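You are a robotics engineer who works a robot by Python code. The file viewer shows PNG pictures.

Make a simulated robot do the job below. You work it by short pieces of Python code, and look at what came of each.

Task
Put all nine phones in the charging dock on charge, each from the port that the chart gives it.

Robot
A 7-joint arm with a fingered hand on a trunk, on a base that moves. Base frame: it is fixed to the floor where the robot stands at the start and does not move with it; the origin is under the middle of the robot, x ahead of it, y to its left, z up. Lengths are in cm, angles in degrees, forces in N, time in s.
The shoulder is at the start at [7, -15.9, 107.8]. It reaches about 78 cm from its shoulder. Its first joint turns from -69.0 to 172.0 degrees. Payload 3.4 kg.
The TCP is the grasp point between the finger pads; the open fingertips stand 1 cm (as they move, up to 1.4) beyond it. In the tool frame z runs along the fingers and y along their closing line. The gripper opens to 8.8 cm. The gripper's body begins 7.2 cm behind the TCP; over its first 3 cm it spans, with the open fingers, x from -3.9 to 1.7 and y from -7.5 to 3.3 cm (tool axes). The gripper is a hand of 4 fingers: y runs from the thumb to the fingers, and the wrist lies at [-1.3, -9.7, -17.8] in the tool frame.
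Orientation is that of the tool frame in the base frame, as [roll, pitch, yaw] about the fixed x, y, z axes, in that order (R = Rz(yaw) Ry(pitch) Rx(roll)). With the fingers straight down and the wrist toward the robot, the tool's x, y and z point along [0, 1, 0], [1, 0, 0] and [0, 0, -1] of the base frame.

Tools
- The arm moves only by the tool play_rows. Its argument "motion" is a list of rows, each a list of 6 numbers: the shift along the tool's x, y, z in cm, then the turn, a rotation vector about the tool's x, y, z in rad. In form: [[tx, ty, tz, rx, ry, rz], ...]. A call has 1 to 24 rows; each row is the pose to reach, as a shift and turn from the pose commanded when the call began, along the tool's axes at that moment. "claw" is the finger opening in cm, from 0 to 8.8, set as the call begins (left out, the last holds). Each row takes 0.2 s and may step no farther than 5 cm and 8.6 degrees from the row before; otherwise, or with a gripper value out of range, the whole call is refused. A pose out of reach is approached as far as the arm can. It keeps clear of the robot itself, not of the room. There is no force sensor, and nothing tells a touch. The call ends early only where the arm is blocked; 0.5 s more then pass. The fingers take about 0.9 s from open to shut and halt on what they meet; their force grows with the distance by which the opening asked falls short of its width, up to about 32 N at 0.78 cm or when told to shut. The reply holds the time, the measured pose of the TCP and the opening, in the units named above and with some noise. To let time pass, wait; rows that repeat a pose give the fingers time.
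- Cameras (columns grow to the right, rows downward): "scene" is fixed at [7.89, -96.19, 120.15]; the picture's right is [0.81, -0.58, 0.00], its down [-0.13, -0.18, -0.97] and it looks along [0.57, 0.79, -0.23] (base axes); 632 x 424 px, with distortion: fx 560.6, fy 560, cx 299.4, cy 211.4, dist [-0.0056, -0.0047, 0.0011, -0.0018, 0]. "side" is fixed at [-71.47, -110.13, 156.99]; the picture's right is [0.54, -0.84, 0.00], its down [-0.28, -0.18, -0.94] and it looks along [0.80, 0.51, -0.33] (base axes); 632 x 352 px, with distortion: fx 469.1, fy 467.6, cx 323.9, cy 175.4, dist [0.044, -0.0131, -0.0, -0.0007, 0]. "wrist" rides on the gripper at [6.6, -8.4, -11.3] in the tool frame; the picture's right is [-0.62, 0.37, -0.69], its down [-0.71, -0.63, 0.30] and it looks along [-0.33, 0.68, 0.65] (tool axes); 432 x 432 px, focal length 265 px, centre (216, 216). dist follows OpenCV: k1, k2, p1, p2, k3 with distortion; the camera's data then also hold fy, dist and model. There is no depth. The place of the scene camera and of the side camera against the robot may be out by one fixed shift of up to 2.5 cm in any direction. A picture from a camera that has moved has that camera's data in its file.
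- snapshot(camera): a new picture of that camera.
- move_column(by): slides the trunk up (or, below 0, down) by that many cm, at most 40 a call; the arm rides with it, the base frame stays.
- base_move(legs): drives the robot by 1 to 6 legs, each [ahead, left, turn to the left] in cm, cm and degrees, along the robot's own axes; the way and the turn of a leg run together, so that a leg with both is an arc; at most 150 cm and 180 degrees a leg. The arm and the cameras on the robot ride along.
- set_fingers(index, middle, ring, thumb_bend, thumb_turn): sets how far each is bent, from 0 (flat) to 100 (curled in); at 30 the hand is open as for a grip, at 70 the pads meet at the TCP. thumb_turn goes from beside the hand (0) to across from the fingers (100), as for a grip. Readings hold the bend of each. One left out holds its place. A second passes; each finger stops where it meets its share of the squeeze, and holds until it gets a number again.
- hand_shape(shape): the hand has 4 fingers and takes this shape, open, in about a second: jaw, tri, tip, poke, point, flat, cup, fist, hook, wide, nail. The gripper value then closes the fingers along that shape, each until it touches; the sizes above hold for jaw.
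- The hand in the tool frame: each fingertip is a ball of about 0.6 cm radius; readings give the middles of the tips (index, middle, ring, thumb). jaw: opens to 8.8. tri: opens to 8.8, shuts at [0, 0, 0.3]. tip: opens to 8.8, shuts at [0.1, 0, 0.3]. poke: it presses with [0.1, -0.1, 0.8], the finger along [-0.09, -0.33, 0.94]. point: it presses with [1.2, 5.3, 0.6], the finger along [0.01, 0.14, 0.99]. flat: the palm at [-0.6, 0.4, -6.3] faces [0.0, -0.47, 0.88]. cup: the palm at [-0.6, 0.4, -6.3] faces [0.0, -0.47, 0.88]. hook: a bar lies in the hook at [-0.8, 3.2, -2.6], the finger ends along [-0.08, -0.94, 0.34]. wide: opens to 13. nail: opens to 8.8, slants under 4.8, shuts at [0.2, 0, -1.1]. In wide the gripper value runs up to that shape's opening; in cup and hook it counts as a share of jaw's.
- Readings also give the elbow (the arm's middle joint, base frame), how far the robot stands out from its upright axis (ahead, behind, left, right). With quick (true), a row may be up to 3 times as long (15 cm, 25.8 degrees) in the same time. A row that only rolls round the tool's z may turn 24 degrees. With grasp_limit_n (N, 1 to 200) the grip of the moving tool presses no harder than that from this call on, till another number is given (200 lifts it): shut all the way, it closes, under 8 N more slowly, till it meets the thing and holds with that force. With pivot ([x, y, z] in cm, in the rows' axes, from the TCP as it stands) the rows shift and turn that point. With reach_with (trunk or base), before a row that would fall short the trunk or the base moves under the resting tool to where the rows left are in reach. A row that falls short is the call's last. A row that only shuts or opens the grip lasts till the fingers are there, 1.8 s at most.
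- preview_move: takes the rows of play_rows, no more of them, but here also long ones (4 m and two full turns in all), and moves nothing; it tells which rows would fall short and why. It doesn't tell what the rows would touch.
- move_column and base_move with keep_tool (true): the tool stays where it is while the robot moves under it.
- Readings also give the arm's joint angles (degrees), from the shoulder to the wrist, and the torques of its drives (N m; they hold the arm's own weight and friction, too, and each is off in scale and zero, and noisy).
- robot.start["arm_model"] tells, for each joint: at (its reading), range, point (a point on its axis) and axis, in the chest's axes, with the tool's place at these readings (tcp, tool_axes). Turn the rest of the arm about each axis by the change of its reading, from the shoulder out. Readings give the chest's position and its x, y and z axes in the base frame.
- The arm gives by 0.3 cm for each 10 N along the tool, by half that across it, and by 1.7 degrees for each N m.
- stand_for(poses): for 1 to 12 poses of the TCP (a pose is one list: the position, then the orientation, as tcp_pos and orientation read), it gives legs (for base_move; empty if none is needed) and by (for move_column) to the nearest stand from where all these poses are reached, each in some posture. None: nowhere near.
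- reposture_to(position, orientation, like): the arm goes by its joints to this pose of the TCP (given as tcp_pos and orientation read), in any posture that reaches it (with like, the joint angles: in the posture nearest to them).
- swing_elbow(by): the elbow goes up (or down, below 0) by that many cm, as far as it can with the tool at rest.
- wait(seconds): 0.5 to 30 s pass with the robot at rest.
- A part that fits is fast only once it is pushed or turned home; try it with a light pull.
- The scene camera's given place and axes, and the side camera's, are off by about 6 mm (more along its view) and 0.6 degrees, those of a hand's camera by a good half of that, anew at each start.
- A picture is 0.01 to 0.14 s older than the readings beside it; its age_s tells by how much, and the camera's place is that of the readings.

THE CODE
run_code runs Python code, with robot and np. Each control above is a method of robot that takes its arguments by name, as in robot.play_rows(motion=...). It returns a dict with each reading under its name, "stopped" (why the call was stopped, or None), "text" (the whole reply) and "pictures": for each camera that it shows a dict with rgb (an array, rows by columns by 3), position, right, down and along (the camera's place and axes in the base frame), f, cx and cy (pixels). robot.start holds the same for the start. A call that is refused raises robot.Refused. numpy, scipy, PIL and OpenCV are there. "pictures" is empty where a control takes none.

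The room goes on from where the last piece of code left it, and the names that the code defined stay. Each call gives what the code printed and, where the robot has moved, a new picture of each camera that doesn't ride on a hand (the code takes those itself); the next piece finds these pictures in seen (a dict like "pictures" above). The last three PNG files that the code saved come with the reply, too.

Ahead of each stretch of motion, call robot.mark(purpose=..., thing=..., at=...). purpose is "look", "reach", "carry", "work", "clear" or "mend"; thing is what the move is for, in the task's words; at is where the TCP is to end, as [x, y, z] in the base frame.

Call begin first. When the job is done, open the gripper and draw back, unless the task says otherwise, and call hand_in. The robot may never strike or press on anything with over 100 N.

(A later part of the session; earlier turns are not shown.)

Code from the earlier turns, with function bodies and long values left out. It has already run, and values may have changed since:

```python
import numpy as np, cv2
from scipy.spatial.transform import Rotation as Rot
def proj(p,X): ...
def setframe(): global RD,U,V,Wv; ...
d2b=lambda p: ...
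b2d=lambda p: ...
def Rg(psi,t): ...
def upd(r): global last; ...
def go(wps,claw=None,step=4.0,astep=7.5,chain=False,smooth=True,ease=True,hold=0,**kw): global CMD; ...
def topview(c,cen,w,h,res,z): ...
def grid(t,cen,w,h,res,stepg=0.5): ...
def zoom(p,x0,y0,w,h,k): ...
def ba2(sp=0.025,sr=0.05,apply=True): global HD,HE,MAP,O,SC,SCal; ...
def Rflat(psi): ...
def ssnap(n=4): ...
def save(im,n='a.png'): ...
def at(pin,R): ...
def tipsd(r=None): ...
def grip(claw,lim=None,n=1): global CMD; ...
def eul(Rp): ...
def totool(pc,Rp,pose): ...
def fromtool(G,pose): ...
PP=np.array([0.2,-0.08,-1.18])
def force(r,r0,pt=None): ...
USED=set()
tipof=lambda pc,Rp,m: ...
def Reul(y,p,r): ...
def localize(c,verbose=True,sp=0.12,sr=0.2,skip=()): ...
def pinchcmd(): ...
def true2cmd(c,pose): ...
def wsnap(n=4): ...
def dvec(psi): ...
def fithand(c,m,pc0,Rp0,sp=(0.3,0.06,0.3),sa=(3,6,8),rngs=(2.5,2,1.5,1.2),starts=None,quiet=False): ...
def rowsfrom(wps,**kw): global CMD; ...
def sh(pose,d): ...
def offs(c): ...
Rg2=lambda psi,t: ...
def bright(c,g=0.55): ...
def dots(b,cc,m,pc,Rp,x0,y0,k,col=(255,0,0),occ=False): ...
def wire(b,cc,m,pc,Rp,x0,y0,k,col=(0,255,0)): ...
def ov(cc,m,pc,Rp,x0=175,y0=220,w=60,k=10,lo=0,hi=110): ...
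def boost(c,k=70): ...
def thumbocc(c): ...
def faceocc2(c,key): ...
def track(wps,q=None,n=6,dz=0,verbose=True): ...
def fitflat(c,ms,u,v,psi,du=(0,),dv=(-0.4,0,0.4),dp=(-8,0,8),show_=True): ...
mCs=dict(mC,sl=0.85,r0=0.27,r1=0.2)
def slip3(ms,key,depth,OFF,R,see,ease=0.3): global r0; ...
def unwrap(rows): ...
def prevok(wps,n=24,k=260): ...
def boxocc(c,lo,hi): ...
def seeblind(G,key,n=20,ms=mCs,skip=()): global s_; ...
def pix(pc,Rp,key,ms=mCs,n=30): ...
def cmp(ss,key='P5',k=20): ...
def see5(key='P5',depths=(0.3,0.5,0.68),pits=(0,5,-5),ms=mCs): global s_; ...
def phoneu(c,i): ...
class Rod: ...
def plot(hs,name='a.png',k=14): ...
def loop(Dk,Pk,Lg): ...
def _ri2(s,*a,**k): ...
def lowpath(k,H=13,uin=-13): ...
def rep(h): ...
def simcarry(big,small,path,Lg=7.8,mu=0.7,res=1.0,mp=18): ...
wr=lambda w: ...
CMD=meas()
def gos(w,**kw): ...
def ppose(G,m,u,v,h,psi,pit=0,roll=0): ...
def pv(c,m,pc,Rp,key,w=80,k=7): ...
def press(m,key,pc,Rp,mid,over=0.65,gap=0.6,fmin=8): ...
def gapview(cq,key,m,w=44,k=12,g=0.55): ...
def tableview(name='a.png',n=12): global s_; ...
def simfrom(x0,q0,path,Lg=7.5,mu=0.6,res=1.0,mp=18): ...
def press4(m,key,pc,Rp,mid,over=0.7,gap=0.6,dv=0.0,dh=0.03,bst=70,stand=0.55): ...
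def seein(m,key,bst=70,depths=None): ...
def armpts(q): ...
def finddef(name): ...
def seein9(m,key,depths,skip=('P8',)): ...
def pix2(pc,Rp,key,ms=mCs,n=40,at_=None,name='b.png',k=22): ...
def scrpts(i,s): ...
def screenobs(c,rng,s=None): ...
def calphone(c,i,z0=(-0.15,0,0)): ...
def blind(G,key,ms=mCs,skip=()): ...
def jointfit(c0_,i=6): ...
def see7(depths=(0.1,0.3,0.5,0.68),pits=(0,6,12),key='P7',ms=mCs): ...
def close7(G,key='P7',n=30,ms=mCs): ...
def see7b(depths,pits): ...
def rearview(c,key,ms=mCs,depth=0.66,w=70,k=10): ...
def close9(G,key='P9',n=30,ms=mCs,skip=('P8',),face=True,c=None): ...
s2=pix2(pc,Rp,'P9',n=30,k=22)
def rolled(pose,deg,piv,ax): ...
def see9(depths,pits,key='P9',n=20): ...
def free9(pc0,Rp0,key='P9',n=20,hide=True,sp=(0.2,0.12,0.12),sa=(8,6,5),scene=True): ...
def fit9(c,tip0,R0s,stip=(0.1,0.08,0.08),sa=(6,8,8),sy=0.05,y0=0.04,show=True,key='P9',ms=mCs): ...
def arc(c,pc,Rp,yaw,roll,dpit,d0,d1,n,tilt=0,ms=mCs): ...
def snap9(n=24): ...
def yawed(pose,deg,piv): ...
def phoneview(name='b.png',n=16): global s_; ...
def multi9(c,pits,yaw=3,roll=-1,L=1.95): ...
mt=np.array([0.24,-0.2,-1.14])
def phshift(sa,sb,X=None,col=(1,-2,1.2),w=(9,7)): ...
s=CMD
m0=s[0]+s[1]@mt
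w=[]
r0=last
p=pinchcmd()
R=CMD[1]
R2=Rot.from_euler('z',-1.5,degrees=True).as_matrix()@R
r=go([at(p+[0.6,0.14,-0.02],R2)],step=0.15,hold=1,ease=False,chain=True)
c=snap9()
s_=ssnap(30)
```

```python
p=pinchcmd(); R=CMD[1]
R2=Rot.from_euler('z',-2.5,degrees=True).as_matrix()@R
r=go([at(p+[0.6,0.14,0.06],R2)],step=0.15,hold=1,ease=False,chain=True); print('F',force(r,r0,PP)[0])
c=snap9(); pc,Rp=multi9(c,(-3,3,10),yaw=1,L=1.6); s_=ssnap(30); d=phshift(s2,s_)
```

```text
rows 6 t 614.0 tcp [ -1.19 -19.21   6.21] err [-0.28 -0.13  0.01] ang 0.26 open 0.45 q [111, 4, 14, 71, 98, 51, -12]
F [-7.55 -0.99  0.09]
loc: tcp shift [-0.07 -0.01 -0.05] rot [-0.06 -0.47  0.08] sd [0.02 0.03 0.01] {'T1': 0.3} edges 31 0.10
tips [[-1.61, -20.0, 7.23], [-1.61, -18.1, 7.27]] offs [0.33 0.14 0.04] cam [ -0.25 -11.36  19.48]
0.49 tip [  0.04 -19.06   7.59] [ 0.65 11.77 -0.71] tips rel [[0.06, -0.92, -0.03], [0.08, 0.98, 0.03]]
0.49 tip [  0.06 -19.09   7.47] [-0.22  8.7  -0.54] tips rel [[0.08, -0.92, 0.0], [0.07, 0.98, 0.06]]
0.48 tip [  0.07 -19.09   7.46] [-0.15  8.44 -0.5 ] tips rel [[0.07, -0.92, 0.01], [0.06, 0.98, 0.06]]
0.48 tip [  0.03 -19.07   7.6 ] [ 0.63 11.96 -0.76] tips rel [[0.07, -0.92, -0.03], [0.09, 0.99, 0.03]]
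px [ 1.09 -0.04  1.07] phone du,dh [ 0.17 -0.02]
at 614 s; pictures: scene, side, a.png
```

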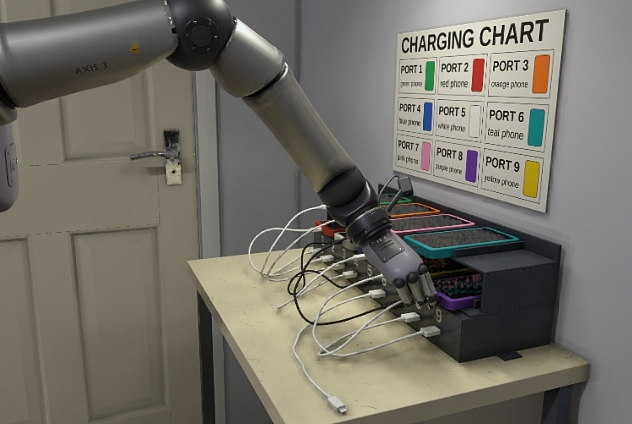

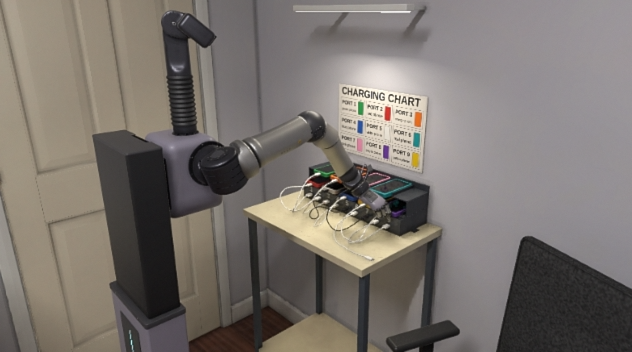

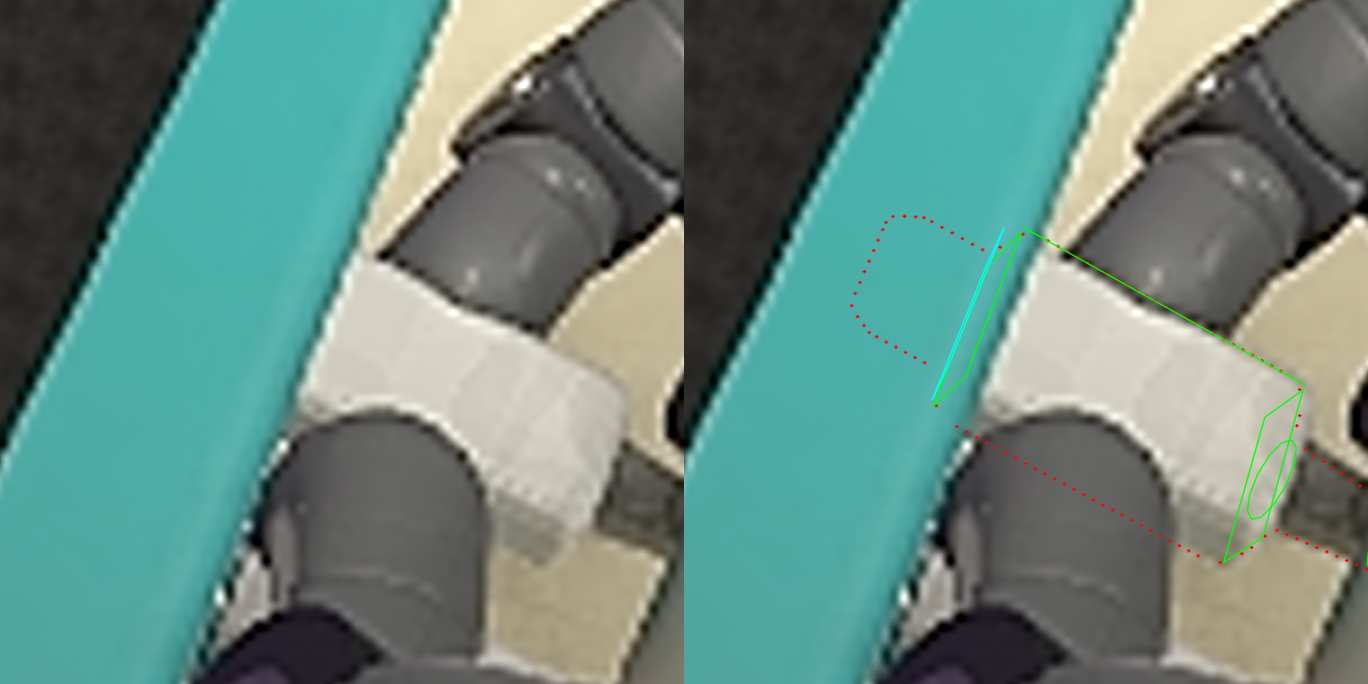

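```python
x,Rt=c['pose']; T=x+c['tips'][[0,3]]@Rt.T
for yaw in (-5,0):
    Rq=Reul(yaw,0,0); pq,Rq=fit9(c,b2d(d2b(b2d(T.mean(0)))+Rq[:,0]*1.68),[Rq],stip=(0.2,0.2,0.04),sa=(3,1.0,4),show=(yaw==-5))
p=pinchcmd(); R=CMD[1]
R2=Rot.from_euler('z',1.2,degrees=True).as_matrix()@R
r=go([at(p+[0.3,-0.07,0.0],R2)],step=0.15,hold=1,ease=False,chain=True); print('F',force(r,r0,PP)[0])
c=snap9(); s_=ssnap(30); d=phshift(s2,s_); x,Rt=c['pose']; T=x+c['tips'][[0,3]]@Rt.T
Rq=Reul(-2,0,0); pc,Rp=fit9(c,b2d(T.mean(0)+Rq[:,0]*1.68),[Rq],stip=(0.2,0.2,0.04),sa=(3,1.0,4),show=False); save(rearview(c,'P9'),'b.png')
```

```text
0.45 tip [  0.05 -19.24   7.24] [-5.74  0.16  0.2 ] tips rel [[0.18, -0.92, -0.01], [-0.01, 0.97, 0.03]]
0.45 tip [  0.05 -19.24   7.24] [-5.74  0.16  0.2 ] tips rel [[0.18, -0.92, -0.01], [-0.01, 0.97, 0.03]]
0.45 tip [  0.05 -19.24   7.24] [-5.74  0.16  0.2 ] tips rel [[0.18, -0.92, -0.01], [-0.01, 0.97, 0.03]]
0.44 tip [  0.07 -19.16   7.23] [-3.65  0.45  0.2 ] tips rel [[0.14, -0.95, 0.01], [0.01, 0.95, 0.04]]
0.44 tip [  0.07 -19.16   7.23] [-3.65  0.45  0.2 ] tips rel [[0.14, -0.95, 0.01], [0.01, 0.95, 0.04]]
0.08 tip [  0.09 -19.1    7.24] [-0.75  0.14 -0.1 ] tips rel [[0.07, -0.93, -0.01], [0.05, 0.98, 0.03]]
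rows 4 t 615.1 tcp [ -1.1  -19.33   6.24] err [-0.49 -0.19  0.04] ang 0.43 open 0.44 q [111, 4, 14, 72, 97, 50, -11]
F [-11.32  -0.48  -0.04]
loc: tcp shift [-0.05  0.06 -0.08] rot [-0.05 -0.53  0.11] sd [0.03 0.03 0.01] {'T1': 0.3} edges 31 0.09
tips [[-1.5, -20.06, 7.22], [-1.54, -18.15, 7.26]] offs [0.54 0.12 0.05] cam [ -0.37 -11.35  19.46]
px [ 1.39 -0.01  1.07] phone du,dh [ 0.22 -0.03]
0.45 tip [  0.09 -19.22   7.23] [-3.31  0.19  0.21] tips rel [[0.22, -0.93, -0.0], [0.08, 0.97, 0.02]]
0.45 tip [  0.09 -19.22   7.23] [-3.31  0.19  0.21] tips rel [[0.22, -0.93, -0.0], [0.08, 0.97, 0.02]]
0.45 tip [  0.09 -19.22   7.23] [-3.31  0.19  0.21] tips rel [[0.22, -0.93, -0.0], [0.08, 0.97, 0.02]]
at 615 s; pictures: scene, side, a.png, b.png
```

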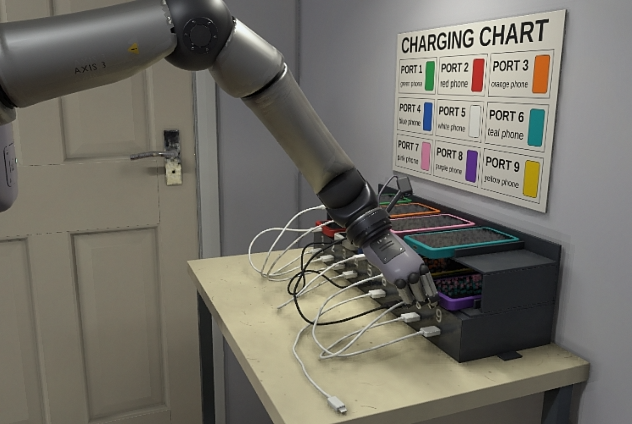

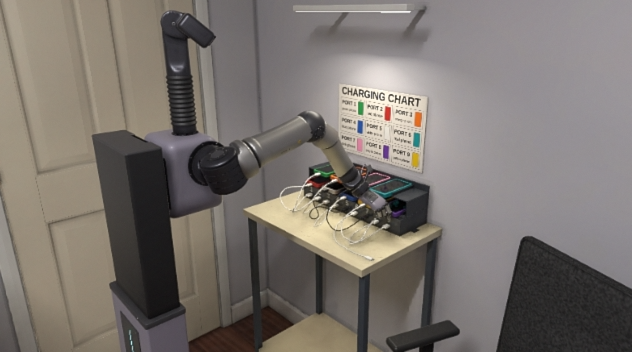

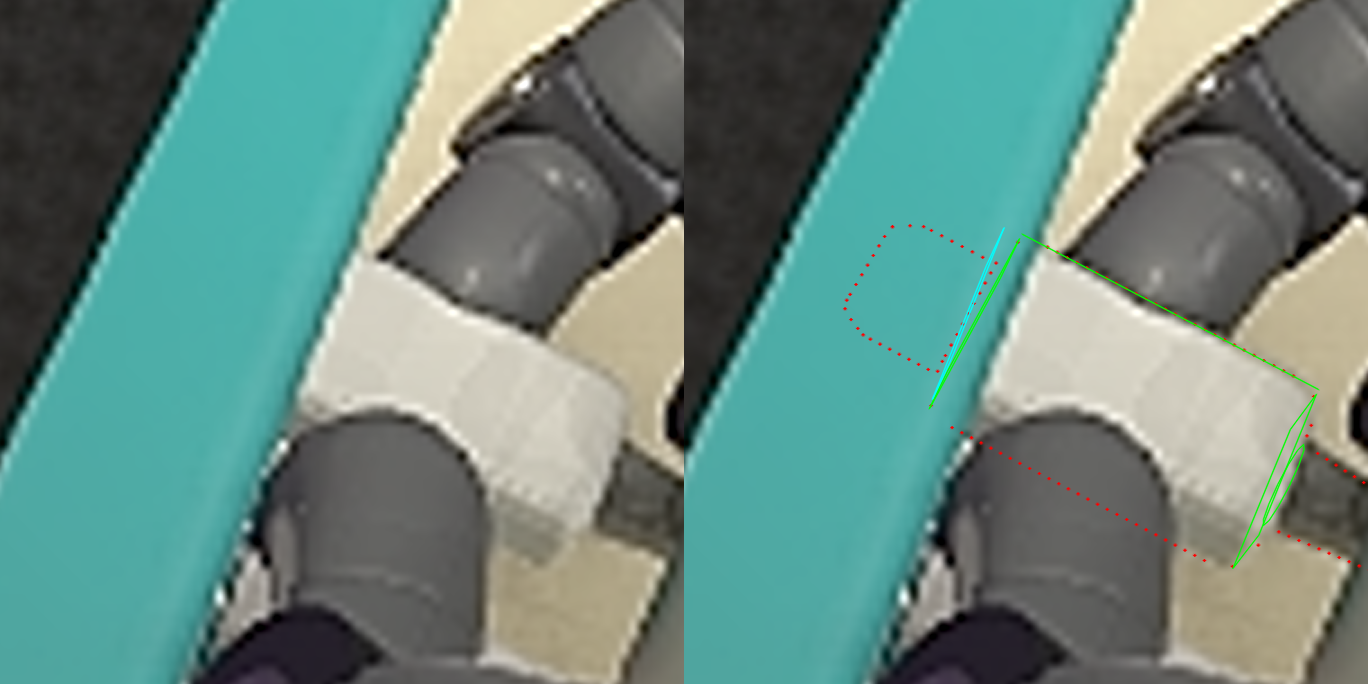

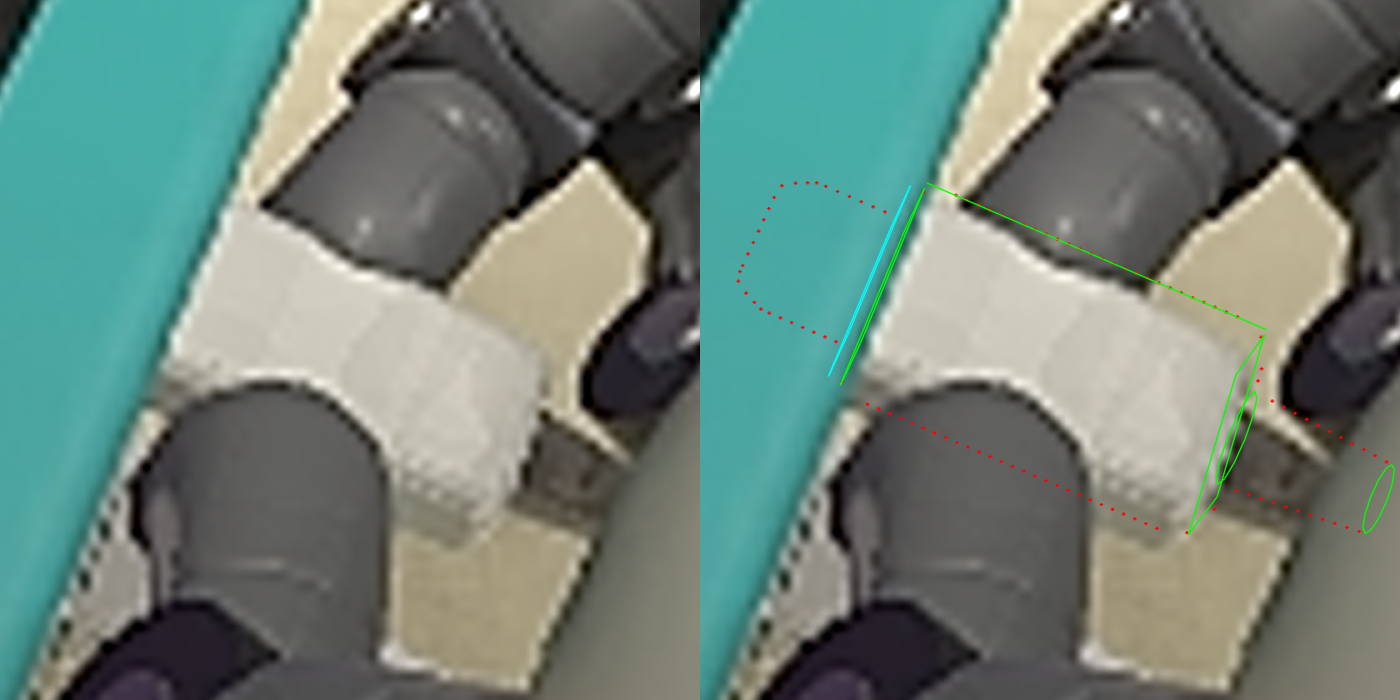

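```python
p=pinchcmd(); R=CMD[1]
R2=Rot.from_euler('z',2.0,degrees=True).as_matrix()@R
r=go([at(p+[0.05,-0.12,0.03],R2)],step=0.07,astep=1,hold=1,ease=False,chain=True); print('F',force(r,r0,PP)[0])
c=snap9(); s_=ssnap(30); d=phshift(s2,s_); x,Rt=c['pose']; T=x+c['tips'][[0,3]]@Rt.T
Rq=Reul(-1,0,0); pc,Rp=fit9(c,b2d(T.mean(0)+Rq[:,0]*1.62),[Rq],stip=(0.2,0.2,0.04),sa=(3,1.0,4),show=False); save(rearview(c,'P9'),'b.png')
```

```text
rows 3 t 616.1 tcp [ -0.92 -19.37   6.35] err [-0.36 -0.13  0.12] ang 0.55 open 0.44 q [111, 4, 13, 72, 96, 49, -12]
F [-12.09   0.26  -1.02]
loc: tcp shift [-0.19  0.03 -0.16] rot [-0.02 -0.56  0.01] sd [0.02 0.03 0.01] {'T1': 0.2} edges 31 0.12
tips [[-1.42, -20.14, 7.27], [-1.52, -18.24, 7.29]] offs [0.54 0.08 0.03] cam [ -0.52 -11.32  19.44]
px [ 2.09 -0.02  1.1 ] phone du,dh [ 0.33 -0.05]
0.41 tip [  0.14 -19.22   7.27] [-0.97  0.25  0.18] tips rel [[0.22, -0.94, 0.01], [0.09, 0.96, 0.03]]
0.41 tip [  0.14 -19.22   7.27] [-0.97  0.25  0.18] tips rel [[0.22, -0.94, 0.01], [0.09, 0.96, 0.03]]
0.41 tip [  0.14 -19.22   7.27] [-0.97  0.25  0.18] tips rel [[0.22, -0.94, 0.01], [0.09, 0.96, 0.03]]
at 616 s; pictures: scene, side, b.png
```

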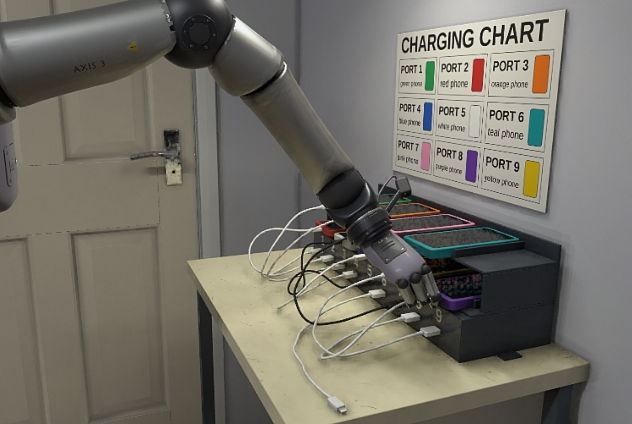

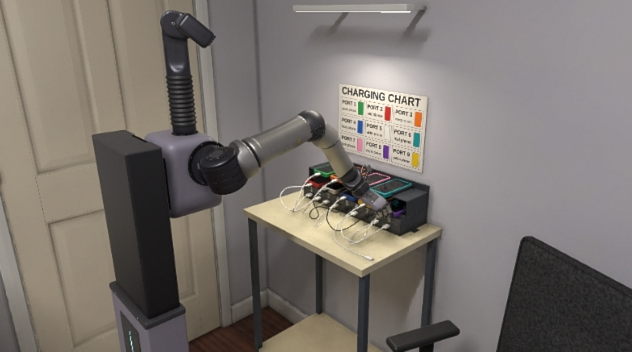

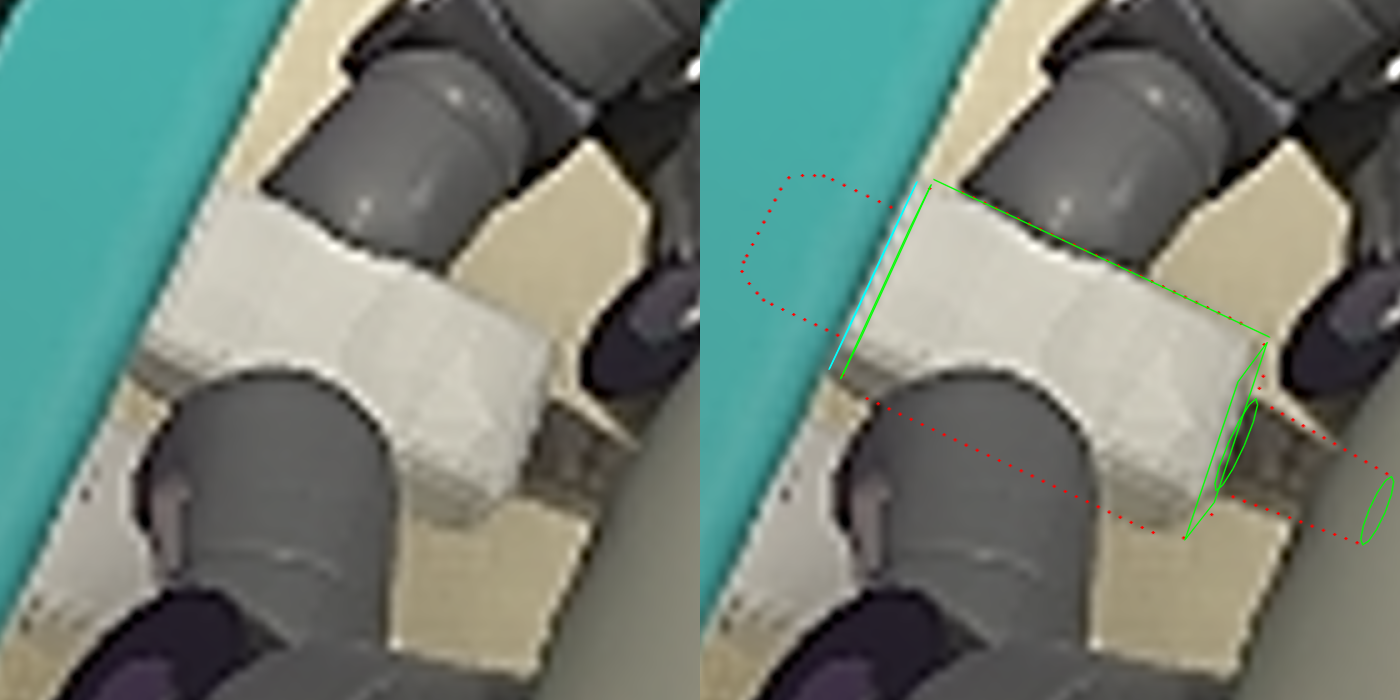

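```python
s=CMD
rowsfrom([sh(s,[-0.35,-0.02,-0.02]),sh(s,[-0.68,-0.04,-0.04])])
s=CMD; r=rowsfrom([s,sh(s,[-0.18,0,0]),sh(s,[-0.36,0,0]),sh(s,[-0.36,0,0])],claw=0,grasp_limit_n=5); print('pull F',force(r,r0,PP)[0],'open',r['opening'])
c=snap9(); s_=ssnap(30); d=phshift(s2,s_); x,Rt=c['pose']; T=x+c['tips'][[0,3]]@Rt.T
Rq=Reul(-1,0,0); pc,Rp=fit9(c,b2d(T.mean(0)+Rq[:,0]*1.62),[Rq],stip=(0.2,0.2,0.04),sa=(3,1.0,4),show=False); save(rearview(c,'P9'),'b.png')
```

```text
pull F [3.3  0.19 0.11] open 0.54
loc: tcp shift [-0.07 -0.   -0.16] rot [-0.12 -0.5   0.11] sd [0.03 0.03 0.01] {'T1': 0.3} edges 31 0.11
tips [[-1.59, -20.12, 7.1], [-1.66, -18.16, 7.39]] offs [-0.22  0.03  0.01] cam [ -0.88 -11.34  19.45]
px [1.56 0.01 1.11] phone du,dh [ 0.24 -0.04]
0.42 tip [  0.08 -19.18   7.25] [-0.12 -0.05  0.11] tips rel [[0.09, -0.94, -0.14], [0.02, 1.02, 0.14]]
0.42 tip [  0.08 -19.18   7.25] [-0.11 -0.05  0.11] tips rel [[0.09, -0.94, -0.14], [0.02, 1.02, 0.14]]
0.42 tip [  0.08 -19.18   7.25] [-0.11 -0.06  0.11] tips rel [[0.09, -0.93, -0.14], [0.02, 1.02, 0.14]]
at 618 s; pictures: scene, side, b.png
```

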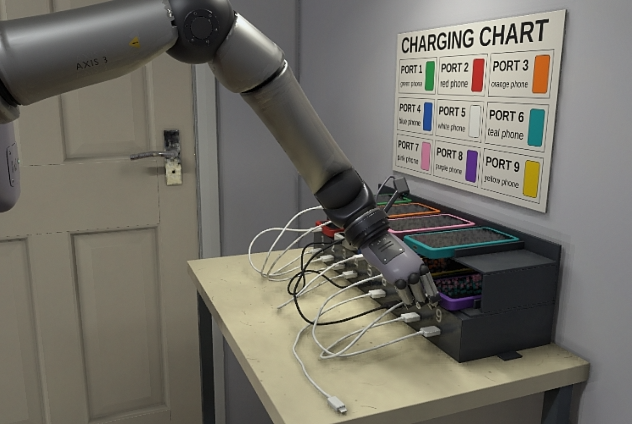

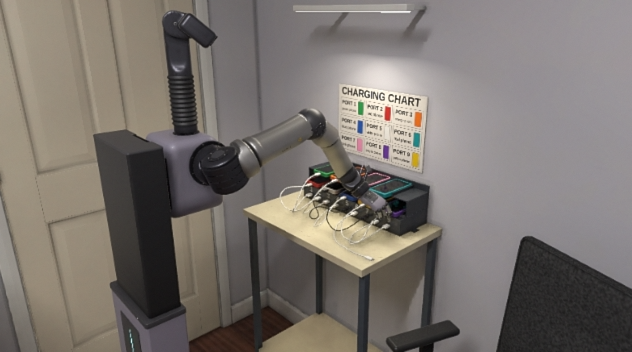

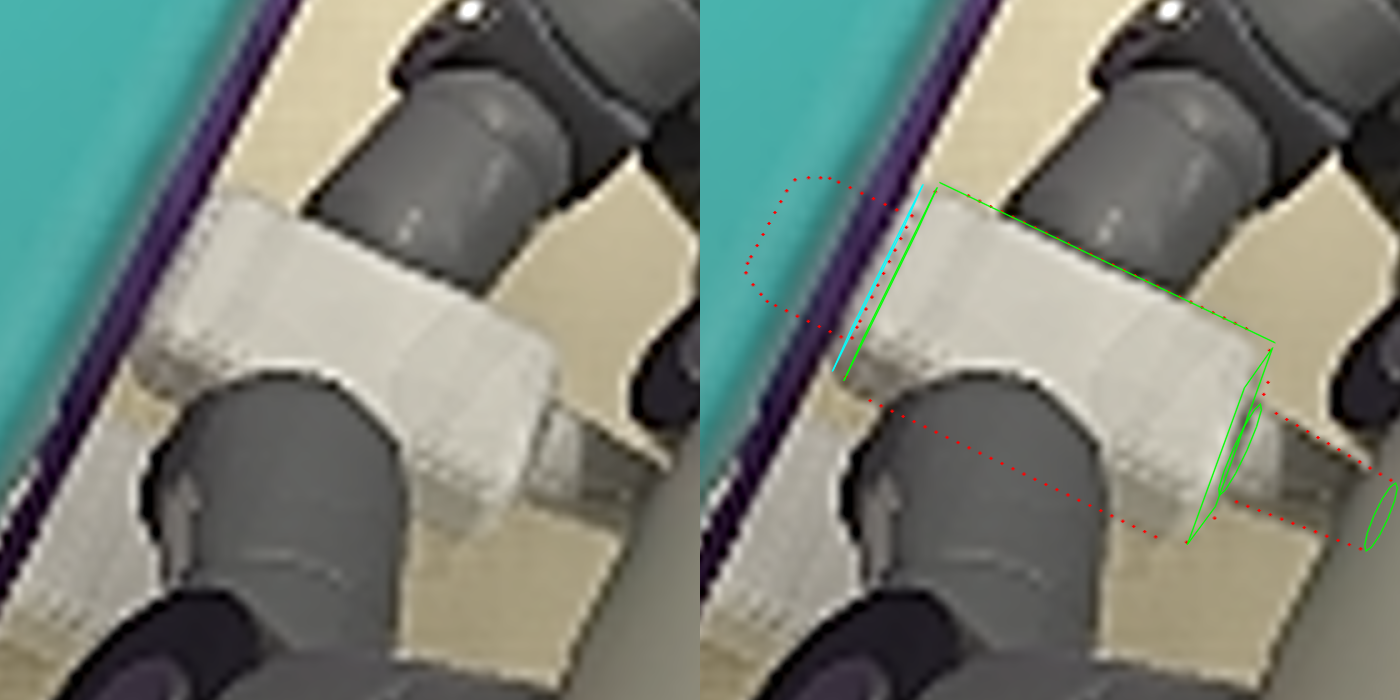

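```python
USED.add('P9')
s_=ssnap(20)
zC=fitflat(s_,mCs,-18.9,-27.8,-86,du=(-0.3,0,0.3),show_=False)
t=grid(topview(bright(s_,0.9),(-14,-13),42,26,0.03,0.2),(-14,-13),42,26,0.03,1.0); save(t)
p=pinchcmd(); R=CMD[1]; psi=zC[2]
w=[at(p+[-0.45,0,1.2],R),at([-6,-20,10],Rg(12,24)),at([-13,-23.5,9],Rg(55,8)),at([zC[0],zC[1]+0.3,3.0],Rg2(psi,6))]
print(prevok(w)); q=track(w); print(armpts(q))
P8=MAP['P8']
w2=[at([zC[0],zC[1]+0.3,0.5],Rg2(psi,6)),at([zC[0],zC[1]+0.3,3.5],Rg2(psi,6)),at([-16,-22,10],Rg2(-55,6)),at([-10,-16,13],Rg2(-20,6)),at(P8+[-4,0,0.2],Rg2(0,6)),at(P8+[-1.5,0,0.2],Rg2(0,6))]
q2=track(w2,q=q); print(armpts(q2))
```

```text
on table [-18.9  -28.07 -83.38] score 0.56
(16, 'every row is in reach')
[ -2.  -19.3   7.4] [108  20  35  78  75  65 -12] err 0.00 worst 0.00 margin 43
[ -5.7 -20.    8.8] [116  29  32  94  66  62 -21] err 0.00 worst 0.00 margin 50
[-13.  -23.6   7.8] [123  57  32 112  50  51 -70] err 0.00 worst 0.00 margin 32
[-18.8 -28.1   1.8] [ 129   69   14  113   36   27 -111] err 0.00 worst 0.00 margin 31
([[-57.8, -13.0, 34.2], [-48.2, -39.0, 38.8], [-28.5, -28.7, 19.6]], array([-18.8, -28.2,   1.8]))
[-18.8 -28.1  -0.7] [125  58   7 110  15  22 -81] err 0.00 worst 0.00 margin 34
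[-18.8 -28.1   2.3] [134  50  -2 113  10  19 -68] err 0.00 worst 0.00 margin 31
[-15.7 -22.2   8.8] [141  44   1 110  -7  -4 -67] err 0.00 worst 0.00 margin 29
[ -9.7 -16.   11.8] [117  48  40  85 -30 -40 -73] err 0.00 worst 0.00 margin 53
[ -4.3 -14.4  11.9] [ 98  33  59  50 -29 -67 -95] err 0.00 worst 0.00 margin 48
[ -1.8 -14.4  11.9] [  93   24   59   30  -24  -75 -100] err 0.00 worst 0.00 margin 28
([[-57.8, -13.0, 34.2], [-31.3, -22.4, 34.3], [-2.4, -24.2, 29.7]], array([ -1.8, -14.5,  11.9]))
at 618 s; pictures: scene, side, a.png
```

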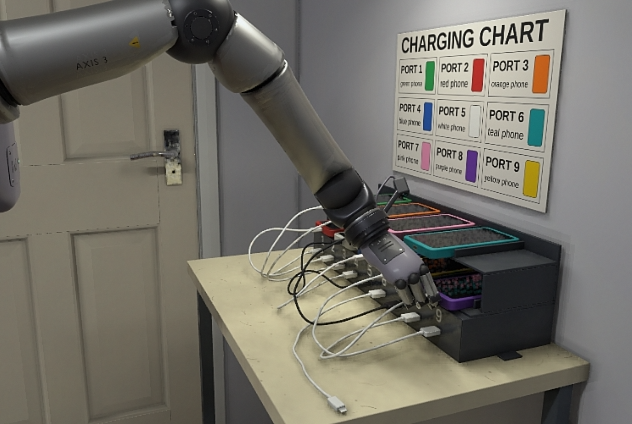

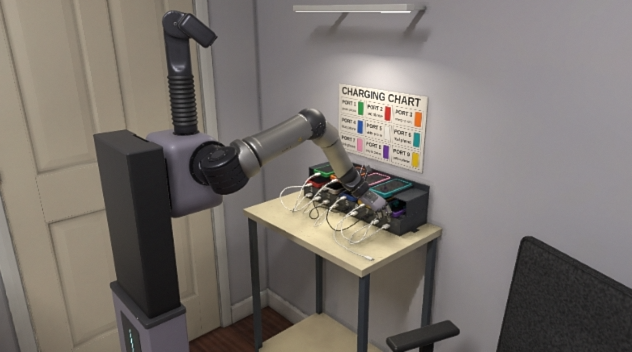

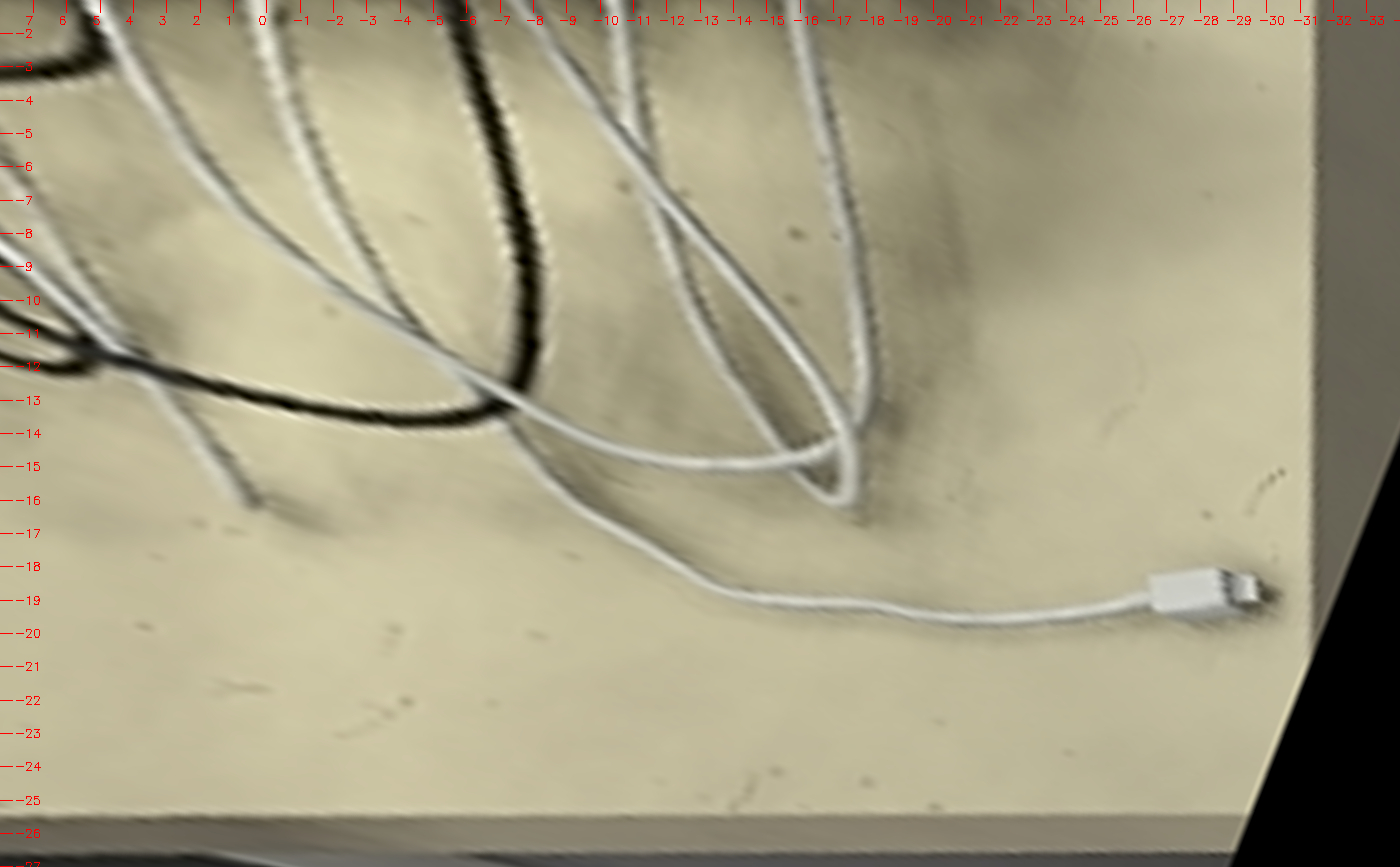

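```python
robot.mark(purpose='clear',thing='plug in the purple phone',at=w[1][0].tolist())
rowsfrom([CMD],claw=2.0)
r=gos(w[:1]+[at([-3.6,-19.5,9.2],Rg(2,28))],step=1.0,astep=5)
c=localize(wsnap(12),sr=0.3,skip=('P8',)); g=gapview(c,'P9',mCs,w=56,k=9); save(np.hstack([g[:504],g[504:]]),'b.png')
robot.mark(purpose='reach',thing='free plug of the cable from port 6',at=at([zC[0],zC[1]+0.25,0.5],Rg2(psi,6))[0].tolist())
r=gos([at([-7.5,-20.6,10],Rg(20,20)),at([-13.5,-24,8.5],Rg(58,7)),at([zC[0]-0.03,zC[1]+0.25,2.6],Rg2(psi,6))]); r0=r
c=localize(wsnap(12),sr=0.3); c['occ']=[thumbocc(c)]
zC2=fitflat(c,mCs,zC[0],zC[1],zC[2],du=(-0.2,0,0.2))
x,R_=c['pose']; print(b2d(x+c['tips'][[0,3]]@R_.T).round(2).tolist(),offs(c))
```

```text
rows 3 t 620.6 tcp [ -3.18 -19.57   8.14] err [0.04 0.   0.08] ang 0.12 open 2.01 q [118, 4, 11, 84, 90, 47, -10]
loc: tcp shift [ 0.07  0.   -0.08] rot [-0.15 -0.46  0.16] sd [0.05 0.05 0.06] {'n8': 0.6, 'T1': 0.3} edges 35 0.11
rows 14 t 623.8 tcp [-18.65 -28.31   1.53] err [ 0.17 -0.17  0.08] ang 0.20 open 2.01 q [131, 42, -5, 113, -8, 20, -44]
loc: tcp shift [ 0.  0. -0.] rot [0. 0. 0.] sd [0.12 0.12 0.12]  edges 0 
on table [-18.93 -28.39 -83.22] score 0.65
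[[-17.07, -27.81, 2.55], [-20.25, -28.21, 2.56]] [-0.17  0.17 -0.08]
at 624 s; pictures: scene, side, b.png, a.png
```

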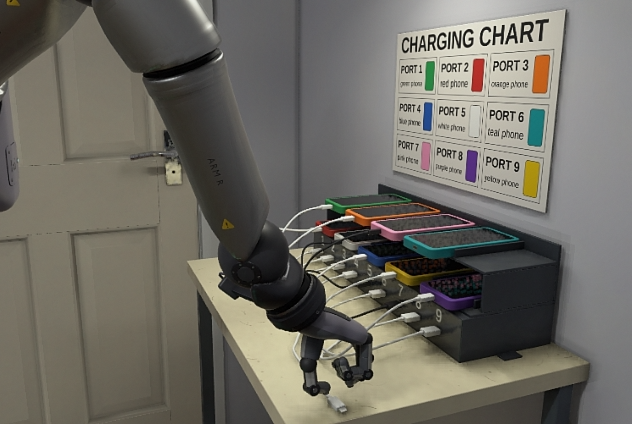

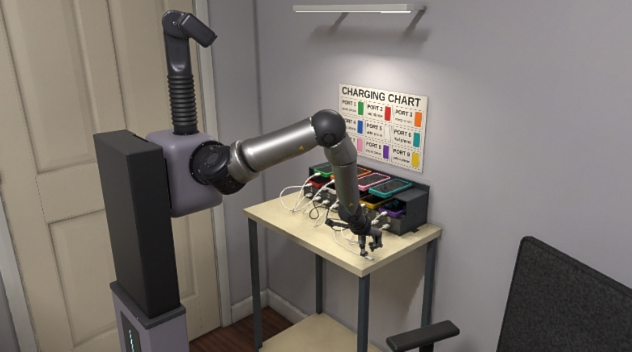

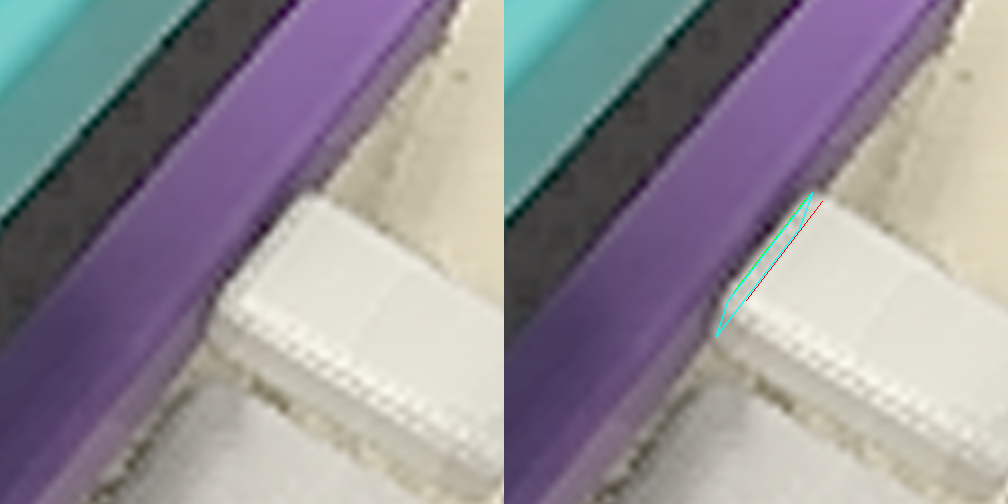

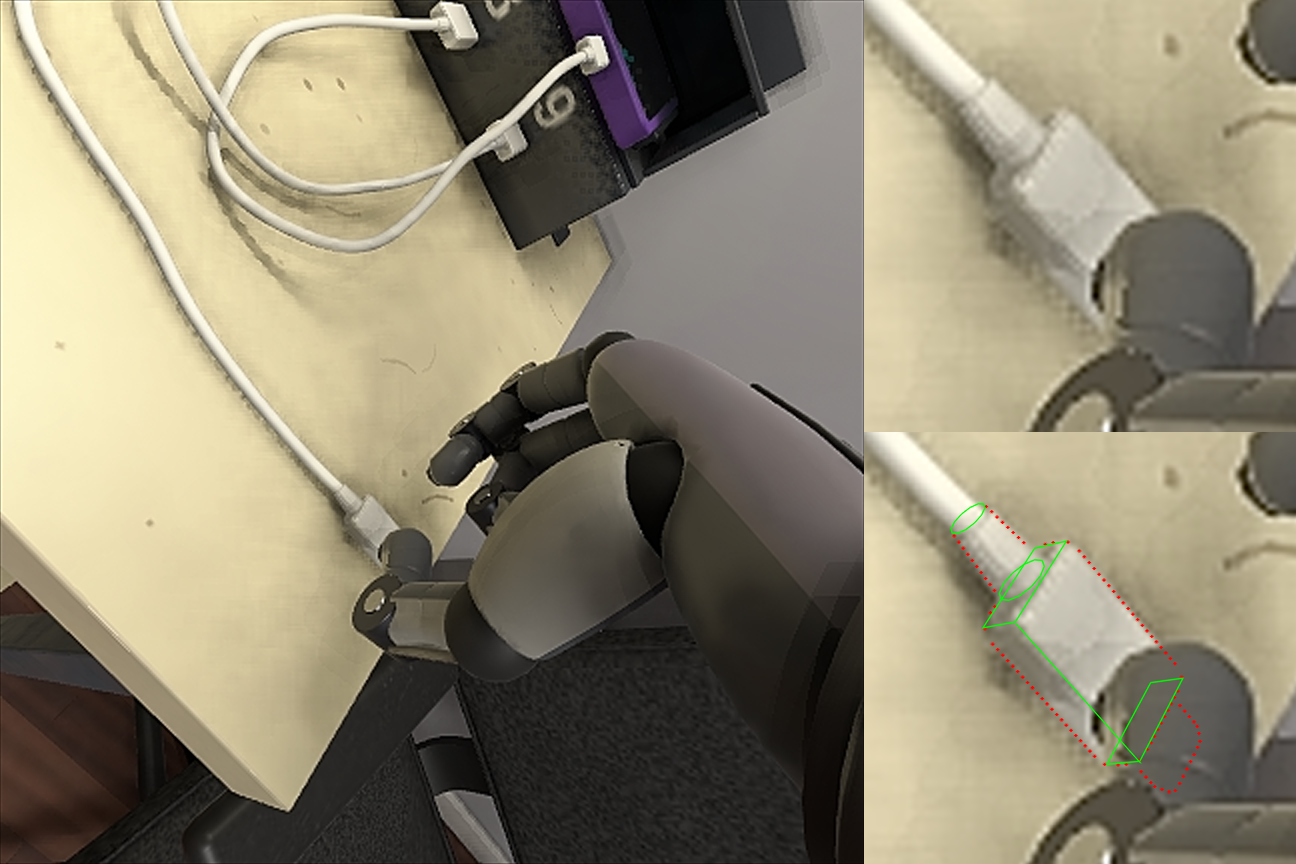

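```python
psi=zC2[2]; R=Rg2(psi,5); g=np.array([zC2[0],zC2[1],0])-0.38*dvec(psi)
wq=[at(g+[0,0,1.6],R),at(g+[0,0,0.55],R)]
r=go([true2cmd(c,q) for q in wq],step=0.9,astep=5,chain=True); print('down',tipsd().round(2).tolist(),force(r,r0,PP)[0])
r=grip(0,5,n=3); print(force(r,r0,PP)[0])
c=localize(wsnap(12),sr=0.3); c['occ']=[thumbocc(c)]; x,R=c['pose']; mid=b2d(x+R@c['tips'][[0,3]].mean(0)); lat=dvec(psi-90)
p0=np.array([zC2[0],zC2[1],mid[2]-0.25]); p0=p0+lat*((mid-p0)@lat)
pc,Rp=fithand(c,mCs,d2b(p0),Rflat(psi),sp=(0.2,0.04,0.15),sa=(3,2,5)); G=totool(pc,Rp,c['pose']); print('plug',b2d(pc),eul(Rp),'inhand',G[0],'tips rel',((x+c['tips'][[0,3]]@R.T-pc)@Rp).round(2).tolist())
s_=ssnap(12); uv=proj(s_,pc)[0]; uw=proj(c,pc)[0]
save(np.hstack([ov(c,mCs,pc,Rp,x0=int(uw[0]-37),y0=int(uw[1]-37),w=75,k=6,hi=240),zoom(bright(s_,0.75),uv[0]-35,uv[1]-55,75,75,12)]))
```

```text
rows 3 t 624.8 tcp [-18.84 -28.21  -0.32] err [ 0.2  -0.08  0.37] ang 0.49 open 2.07 q [127, 44, -3, 110, -10, 21, -44]
down [[-17.35, -27.73, 0.76], [-20.44, -28.13, 0.72]] [-1.93 -1.85  7.09]
grip t 626.0 None open 1.06 tips [0.33, 0.97, -1.21] [0.13, -1.2, -1.18] dock [[-17.99, -27.55, 0.73], [-20.12, -28.0, 0.71]]
[ 3.84  0.35 -0.8 ]
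loc: tcp shift [0. 0. 0.] rot [0. 0. 0.] sd [0.12 0.12 0.12]  edges 0 
fit d [-0.19  0.   -0.09 -0.68  1.1   2.57] sd [1.66 0.86 0.81] rms 0.29 score 0.62
plug [-19.   -28.21   0.38] [-80.65  -1.12  -0.66] inhand [-0.18 -0.11 -0.82] tips rel [[-0.5, 1.1, 0.35], [-0.4, -1.07, 0.31]]
at 626 s; pictures: scene, side, a.png
```

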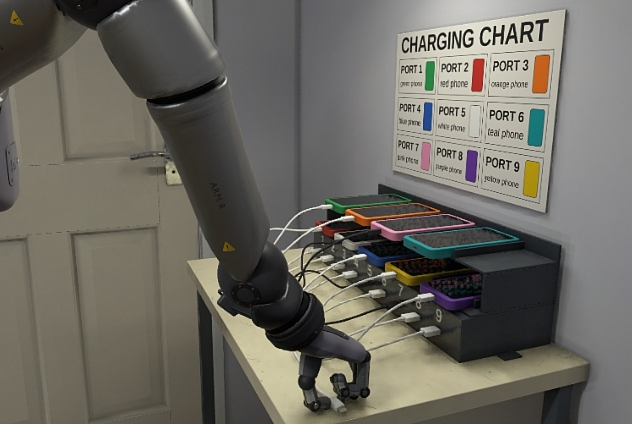

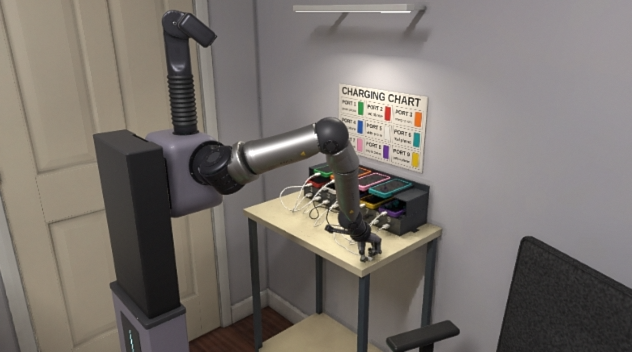

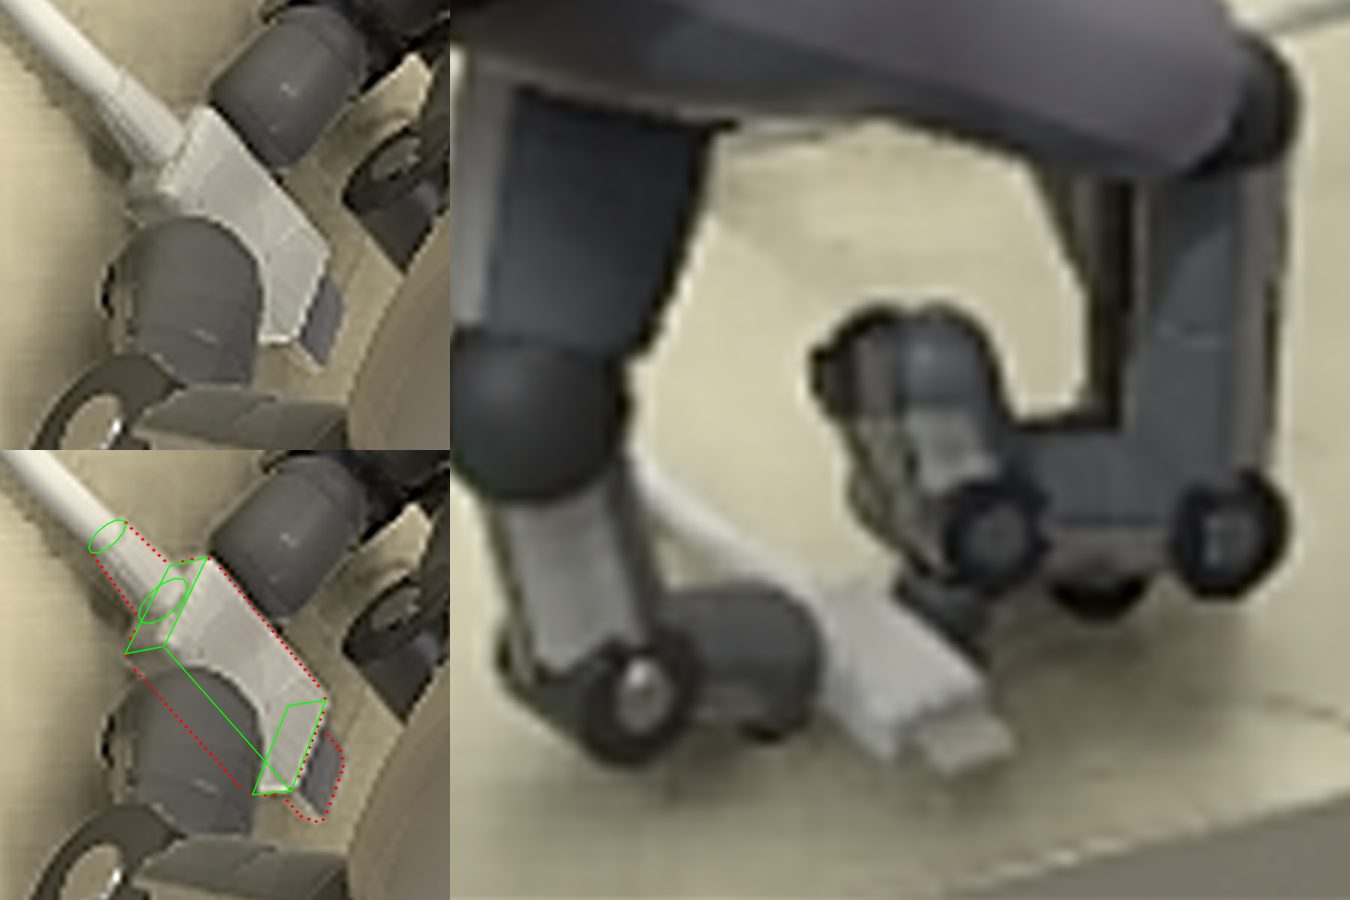

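```python
robot.mark(purpose='carry',thing='plug of the cable from port 6, to the teal phone',at=at(P8+[-2.4,0,0.3],Rg2(0,5))[0].tolist())
s=CMD
r=rowsfrom([sh(s,[0,0,h]) for h in (0.2,0.5,1.3,2.1,2.9)]); print(r['opening'],tipsd().round(2).tolist(),force(r,r0,PP)[0],r['fingertips'])
def look2(G,key=None,n=12,sp=(0.25,0.03,0.2),sa=(3,6,4),ms=mCs,show=True,skip=()):
    c=localize(wsnap(n),sr=0.3,skip=skip); c['occ']=[thumbocc(c)]
    if key: c=faceocc2(c,key)
    pc,Rp=fithand(c,ms,*fromtool(G,c['pose']),sp=sp,sa=sa); x,R=c['pose']
    print('tip',tipof(pc,Rp,ms),eul(Rp),'tips rel',((x+c['tips'][[0,3]]@R.T-pc)@Rp).round(2).tolist(),'open',last['opening'],'offs',offs(c))
    return c,pc,Rp,totool(pc,Rp,c['pose'])
c,pc,Rp,G2=look2(G)
s_=ssnap(30); us=proj(s_,pc)[0]; x0,y0=int(us[0]-22),int(us[1]-20); k=20; uw=proj(c,pc)[0]
a=zoom(bright(s_,0.8),x0,y0,40,40,k); b=wire(a.copy(),s_,mCs,pc,Rp,x0,y0,k); b=dots(b,s_,mCs,pc,Rp,x0,y0,k); x,R_=c['pose']
for t_ in c['tips'][[0,3]]:
    X=x+R_@t_; q=(proj(s_,X)[0]-[x0,y0]+0.5)*k; rr=0.55*s_['f']/((X-s_['position'])@s_['along'])*k; cv2.circle(b,(int(q[0]),int(q[1])),int(rr),(0,255,255),1)
save(np.hstack([a,b]),'b.png'); o_=ov(c,mCs,pc,Rp,x0=int(uw[0]-37),y0=int(uw[1]-37),w=75,k=9,hi=240); save(np.hstack([o_[:675],o_[675:]]))
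```

```text
0.85 [[-18.07, -27.41, 3.43], [-20.15, -27.85, 3.55]] [-0.85 -0.45 -0.94] [[0.34, 0.92, -1.09], [-0.7, -0.18, -4.82], [-2.1, -0.46, -5.42], [0.13, -1.2, -1.18]]
loc: tcp shift [0. 0. 0.] rot [0. 0. 0.] sd [0.12 0.12 0.12]  edges 0 
fit d [ 0.03 -0.   -0.07 -0.53 -1.07 -0.54] sd [1.7  1.42 1.24] rms 0.19 score 0.59
tip [-18.76 -29.83   3.14] [-81.18  -0.05  -1.29] tips rel [[-0.53, 1.05, 0.31], [-0.41, -1.08, 0.38]] open 0.85 offs [-0.1  -0.19 -0.17]
at 628 s; pictures: scene, side, b.png, a.png
```

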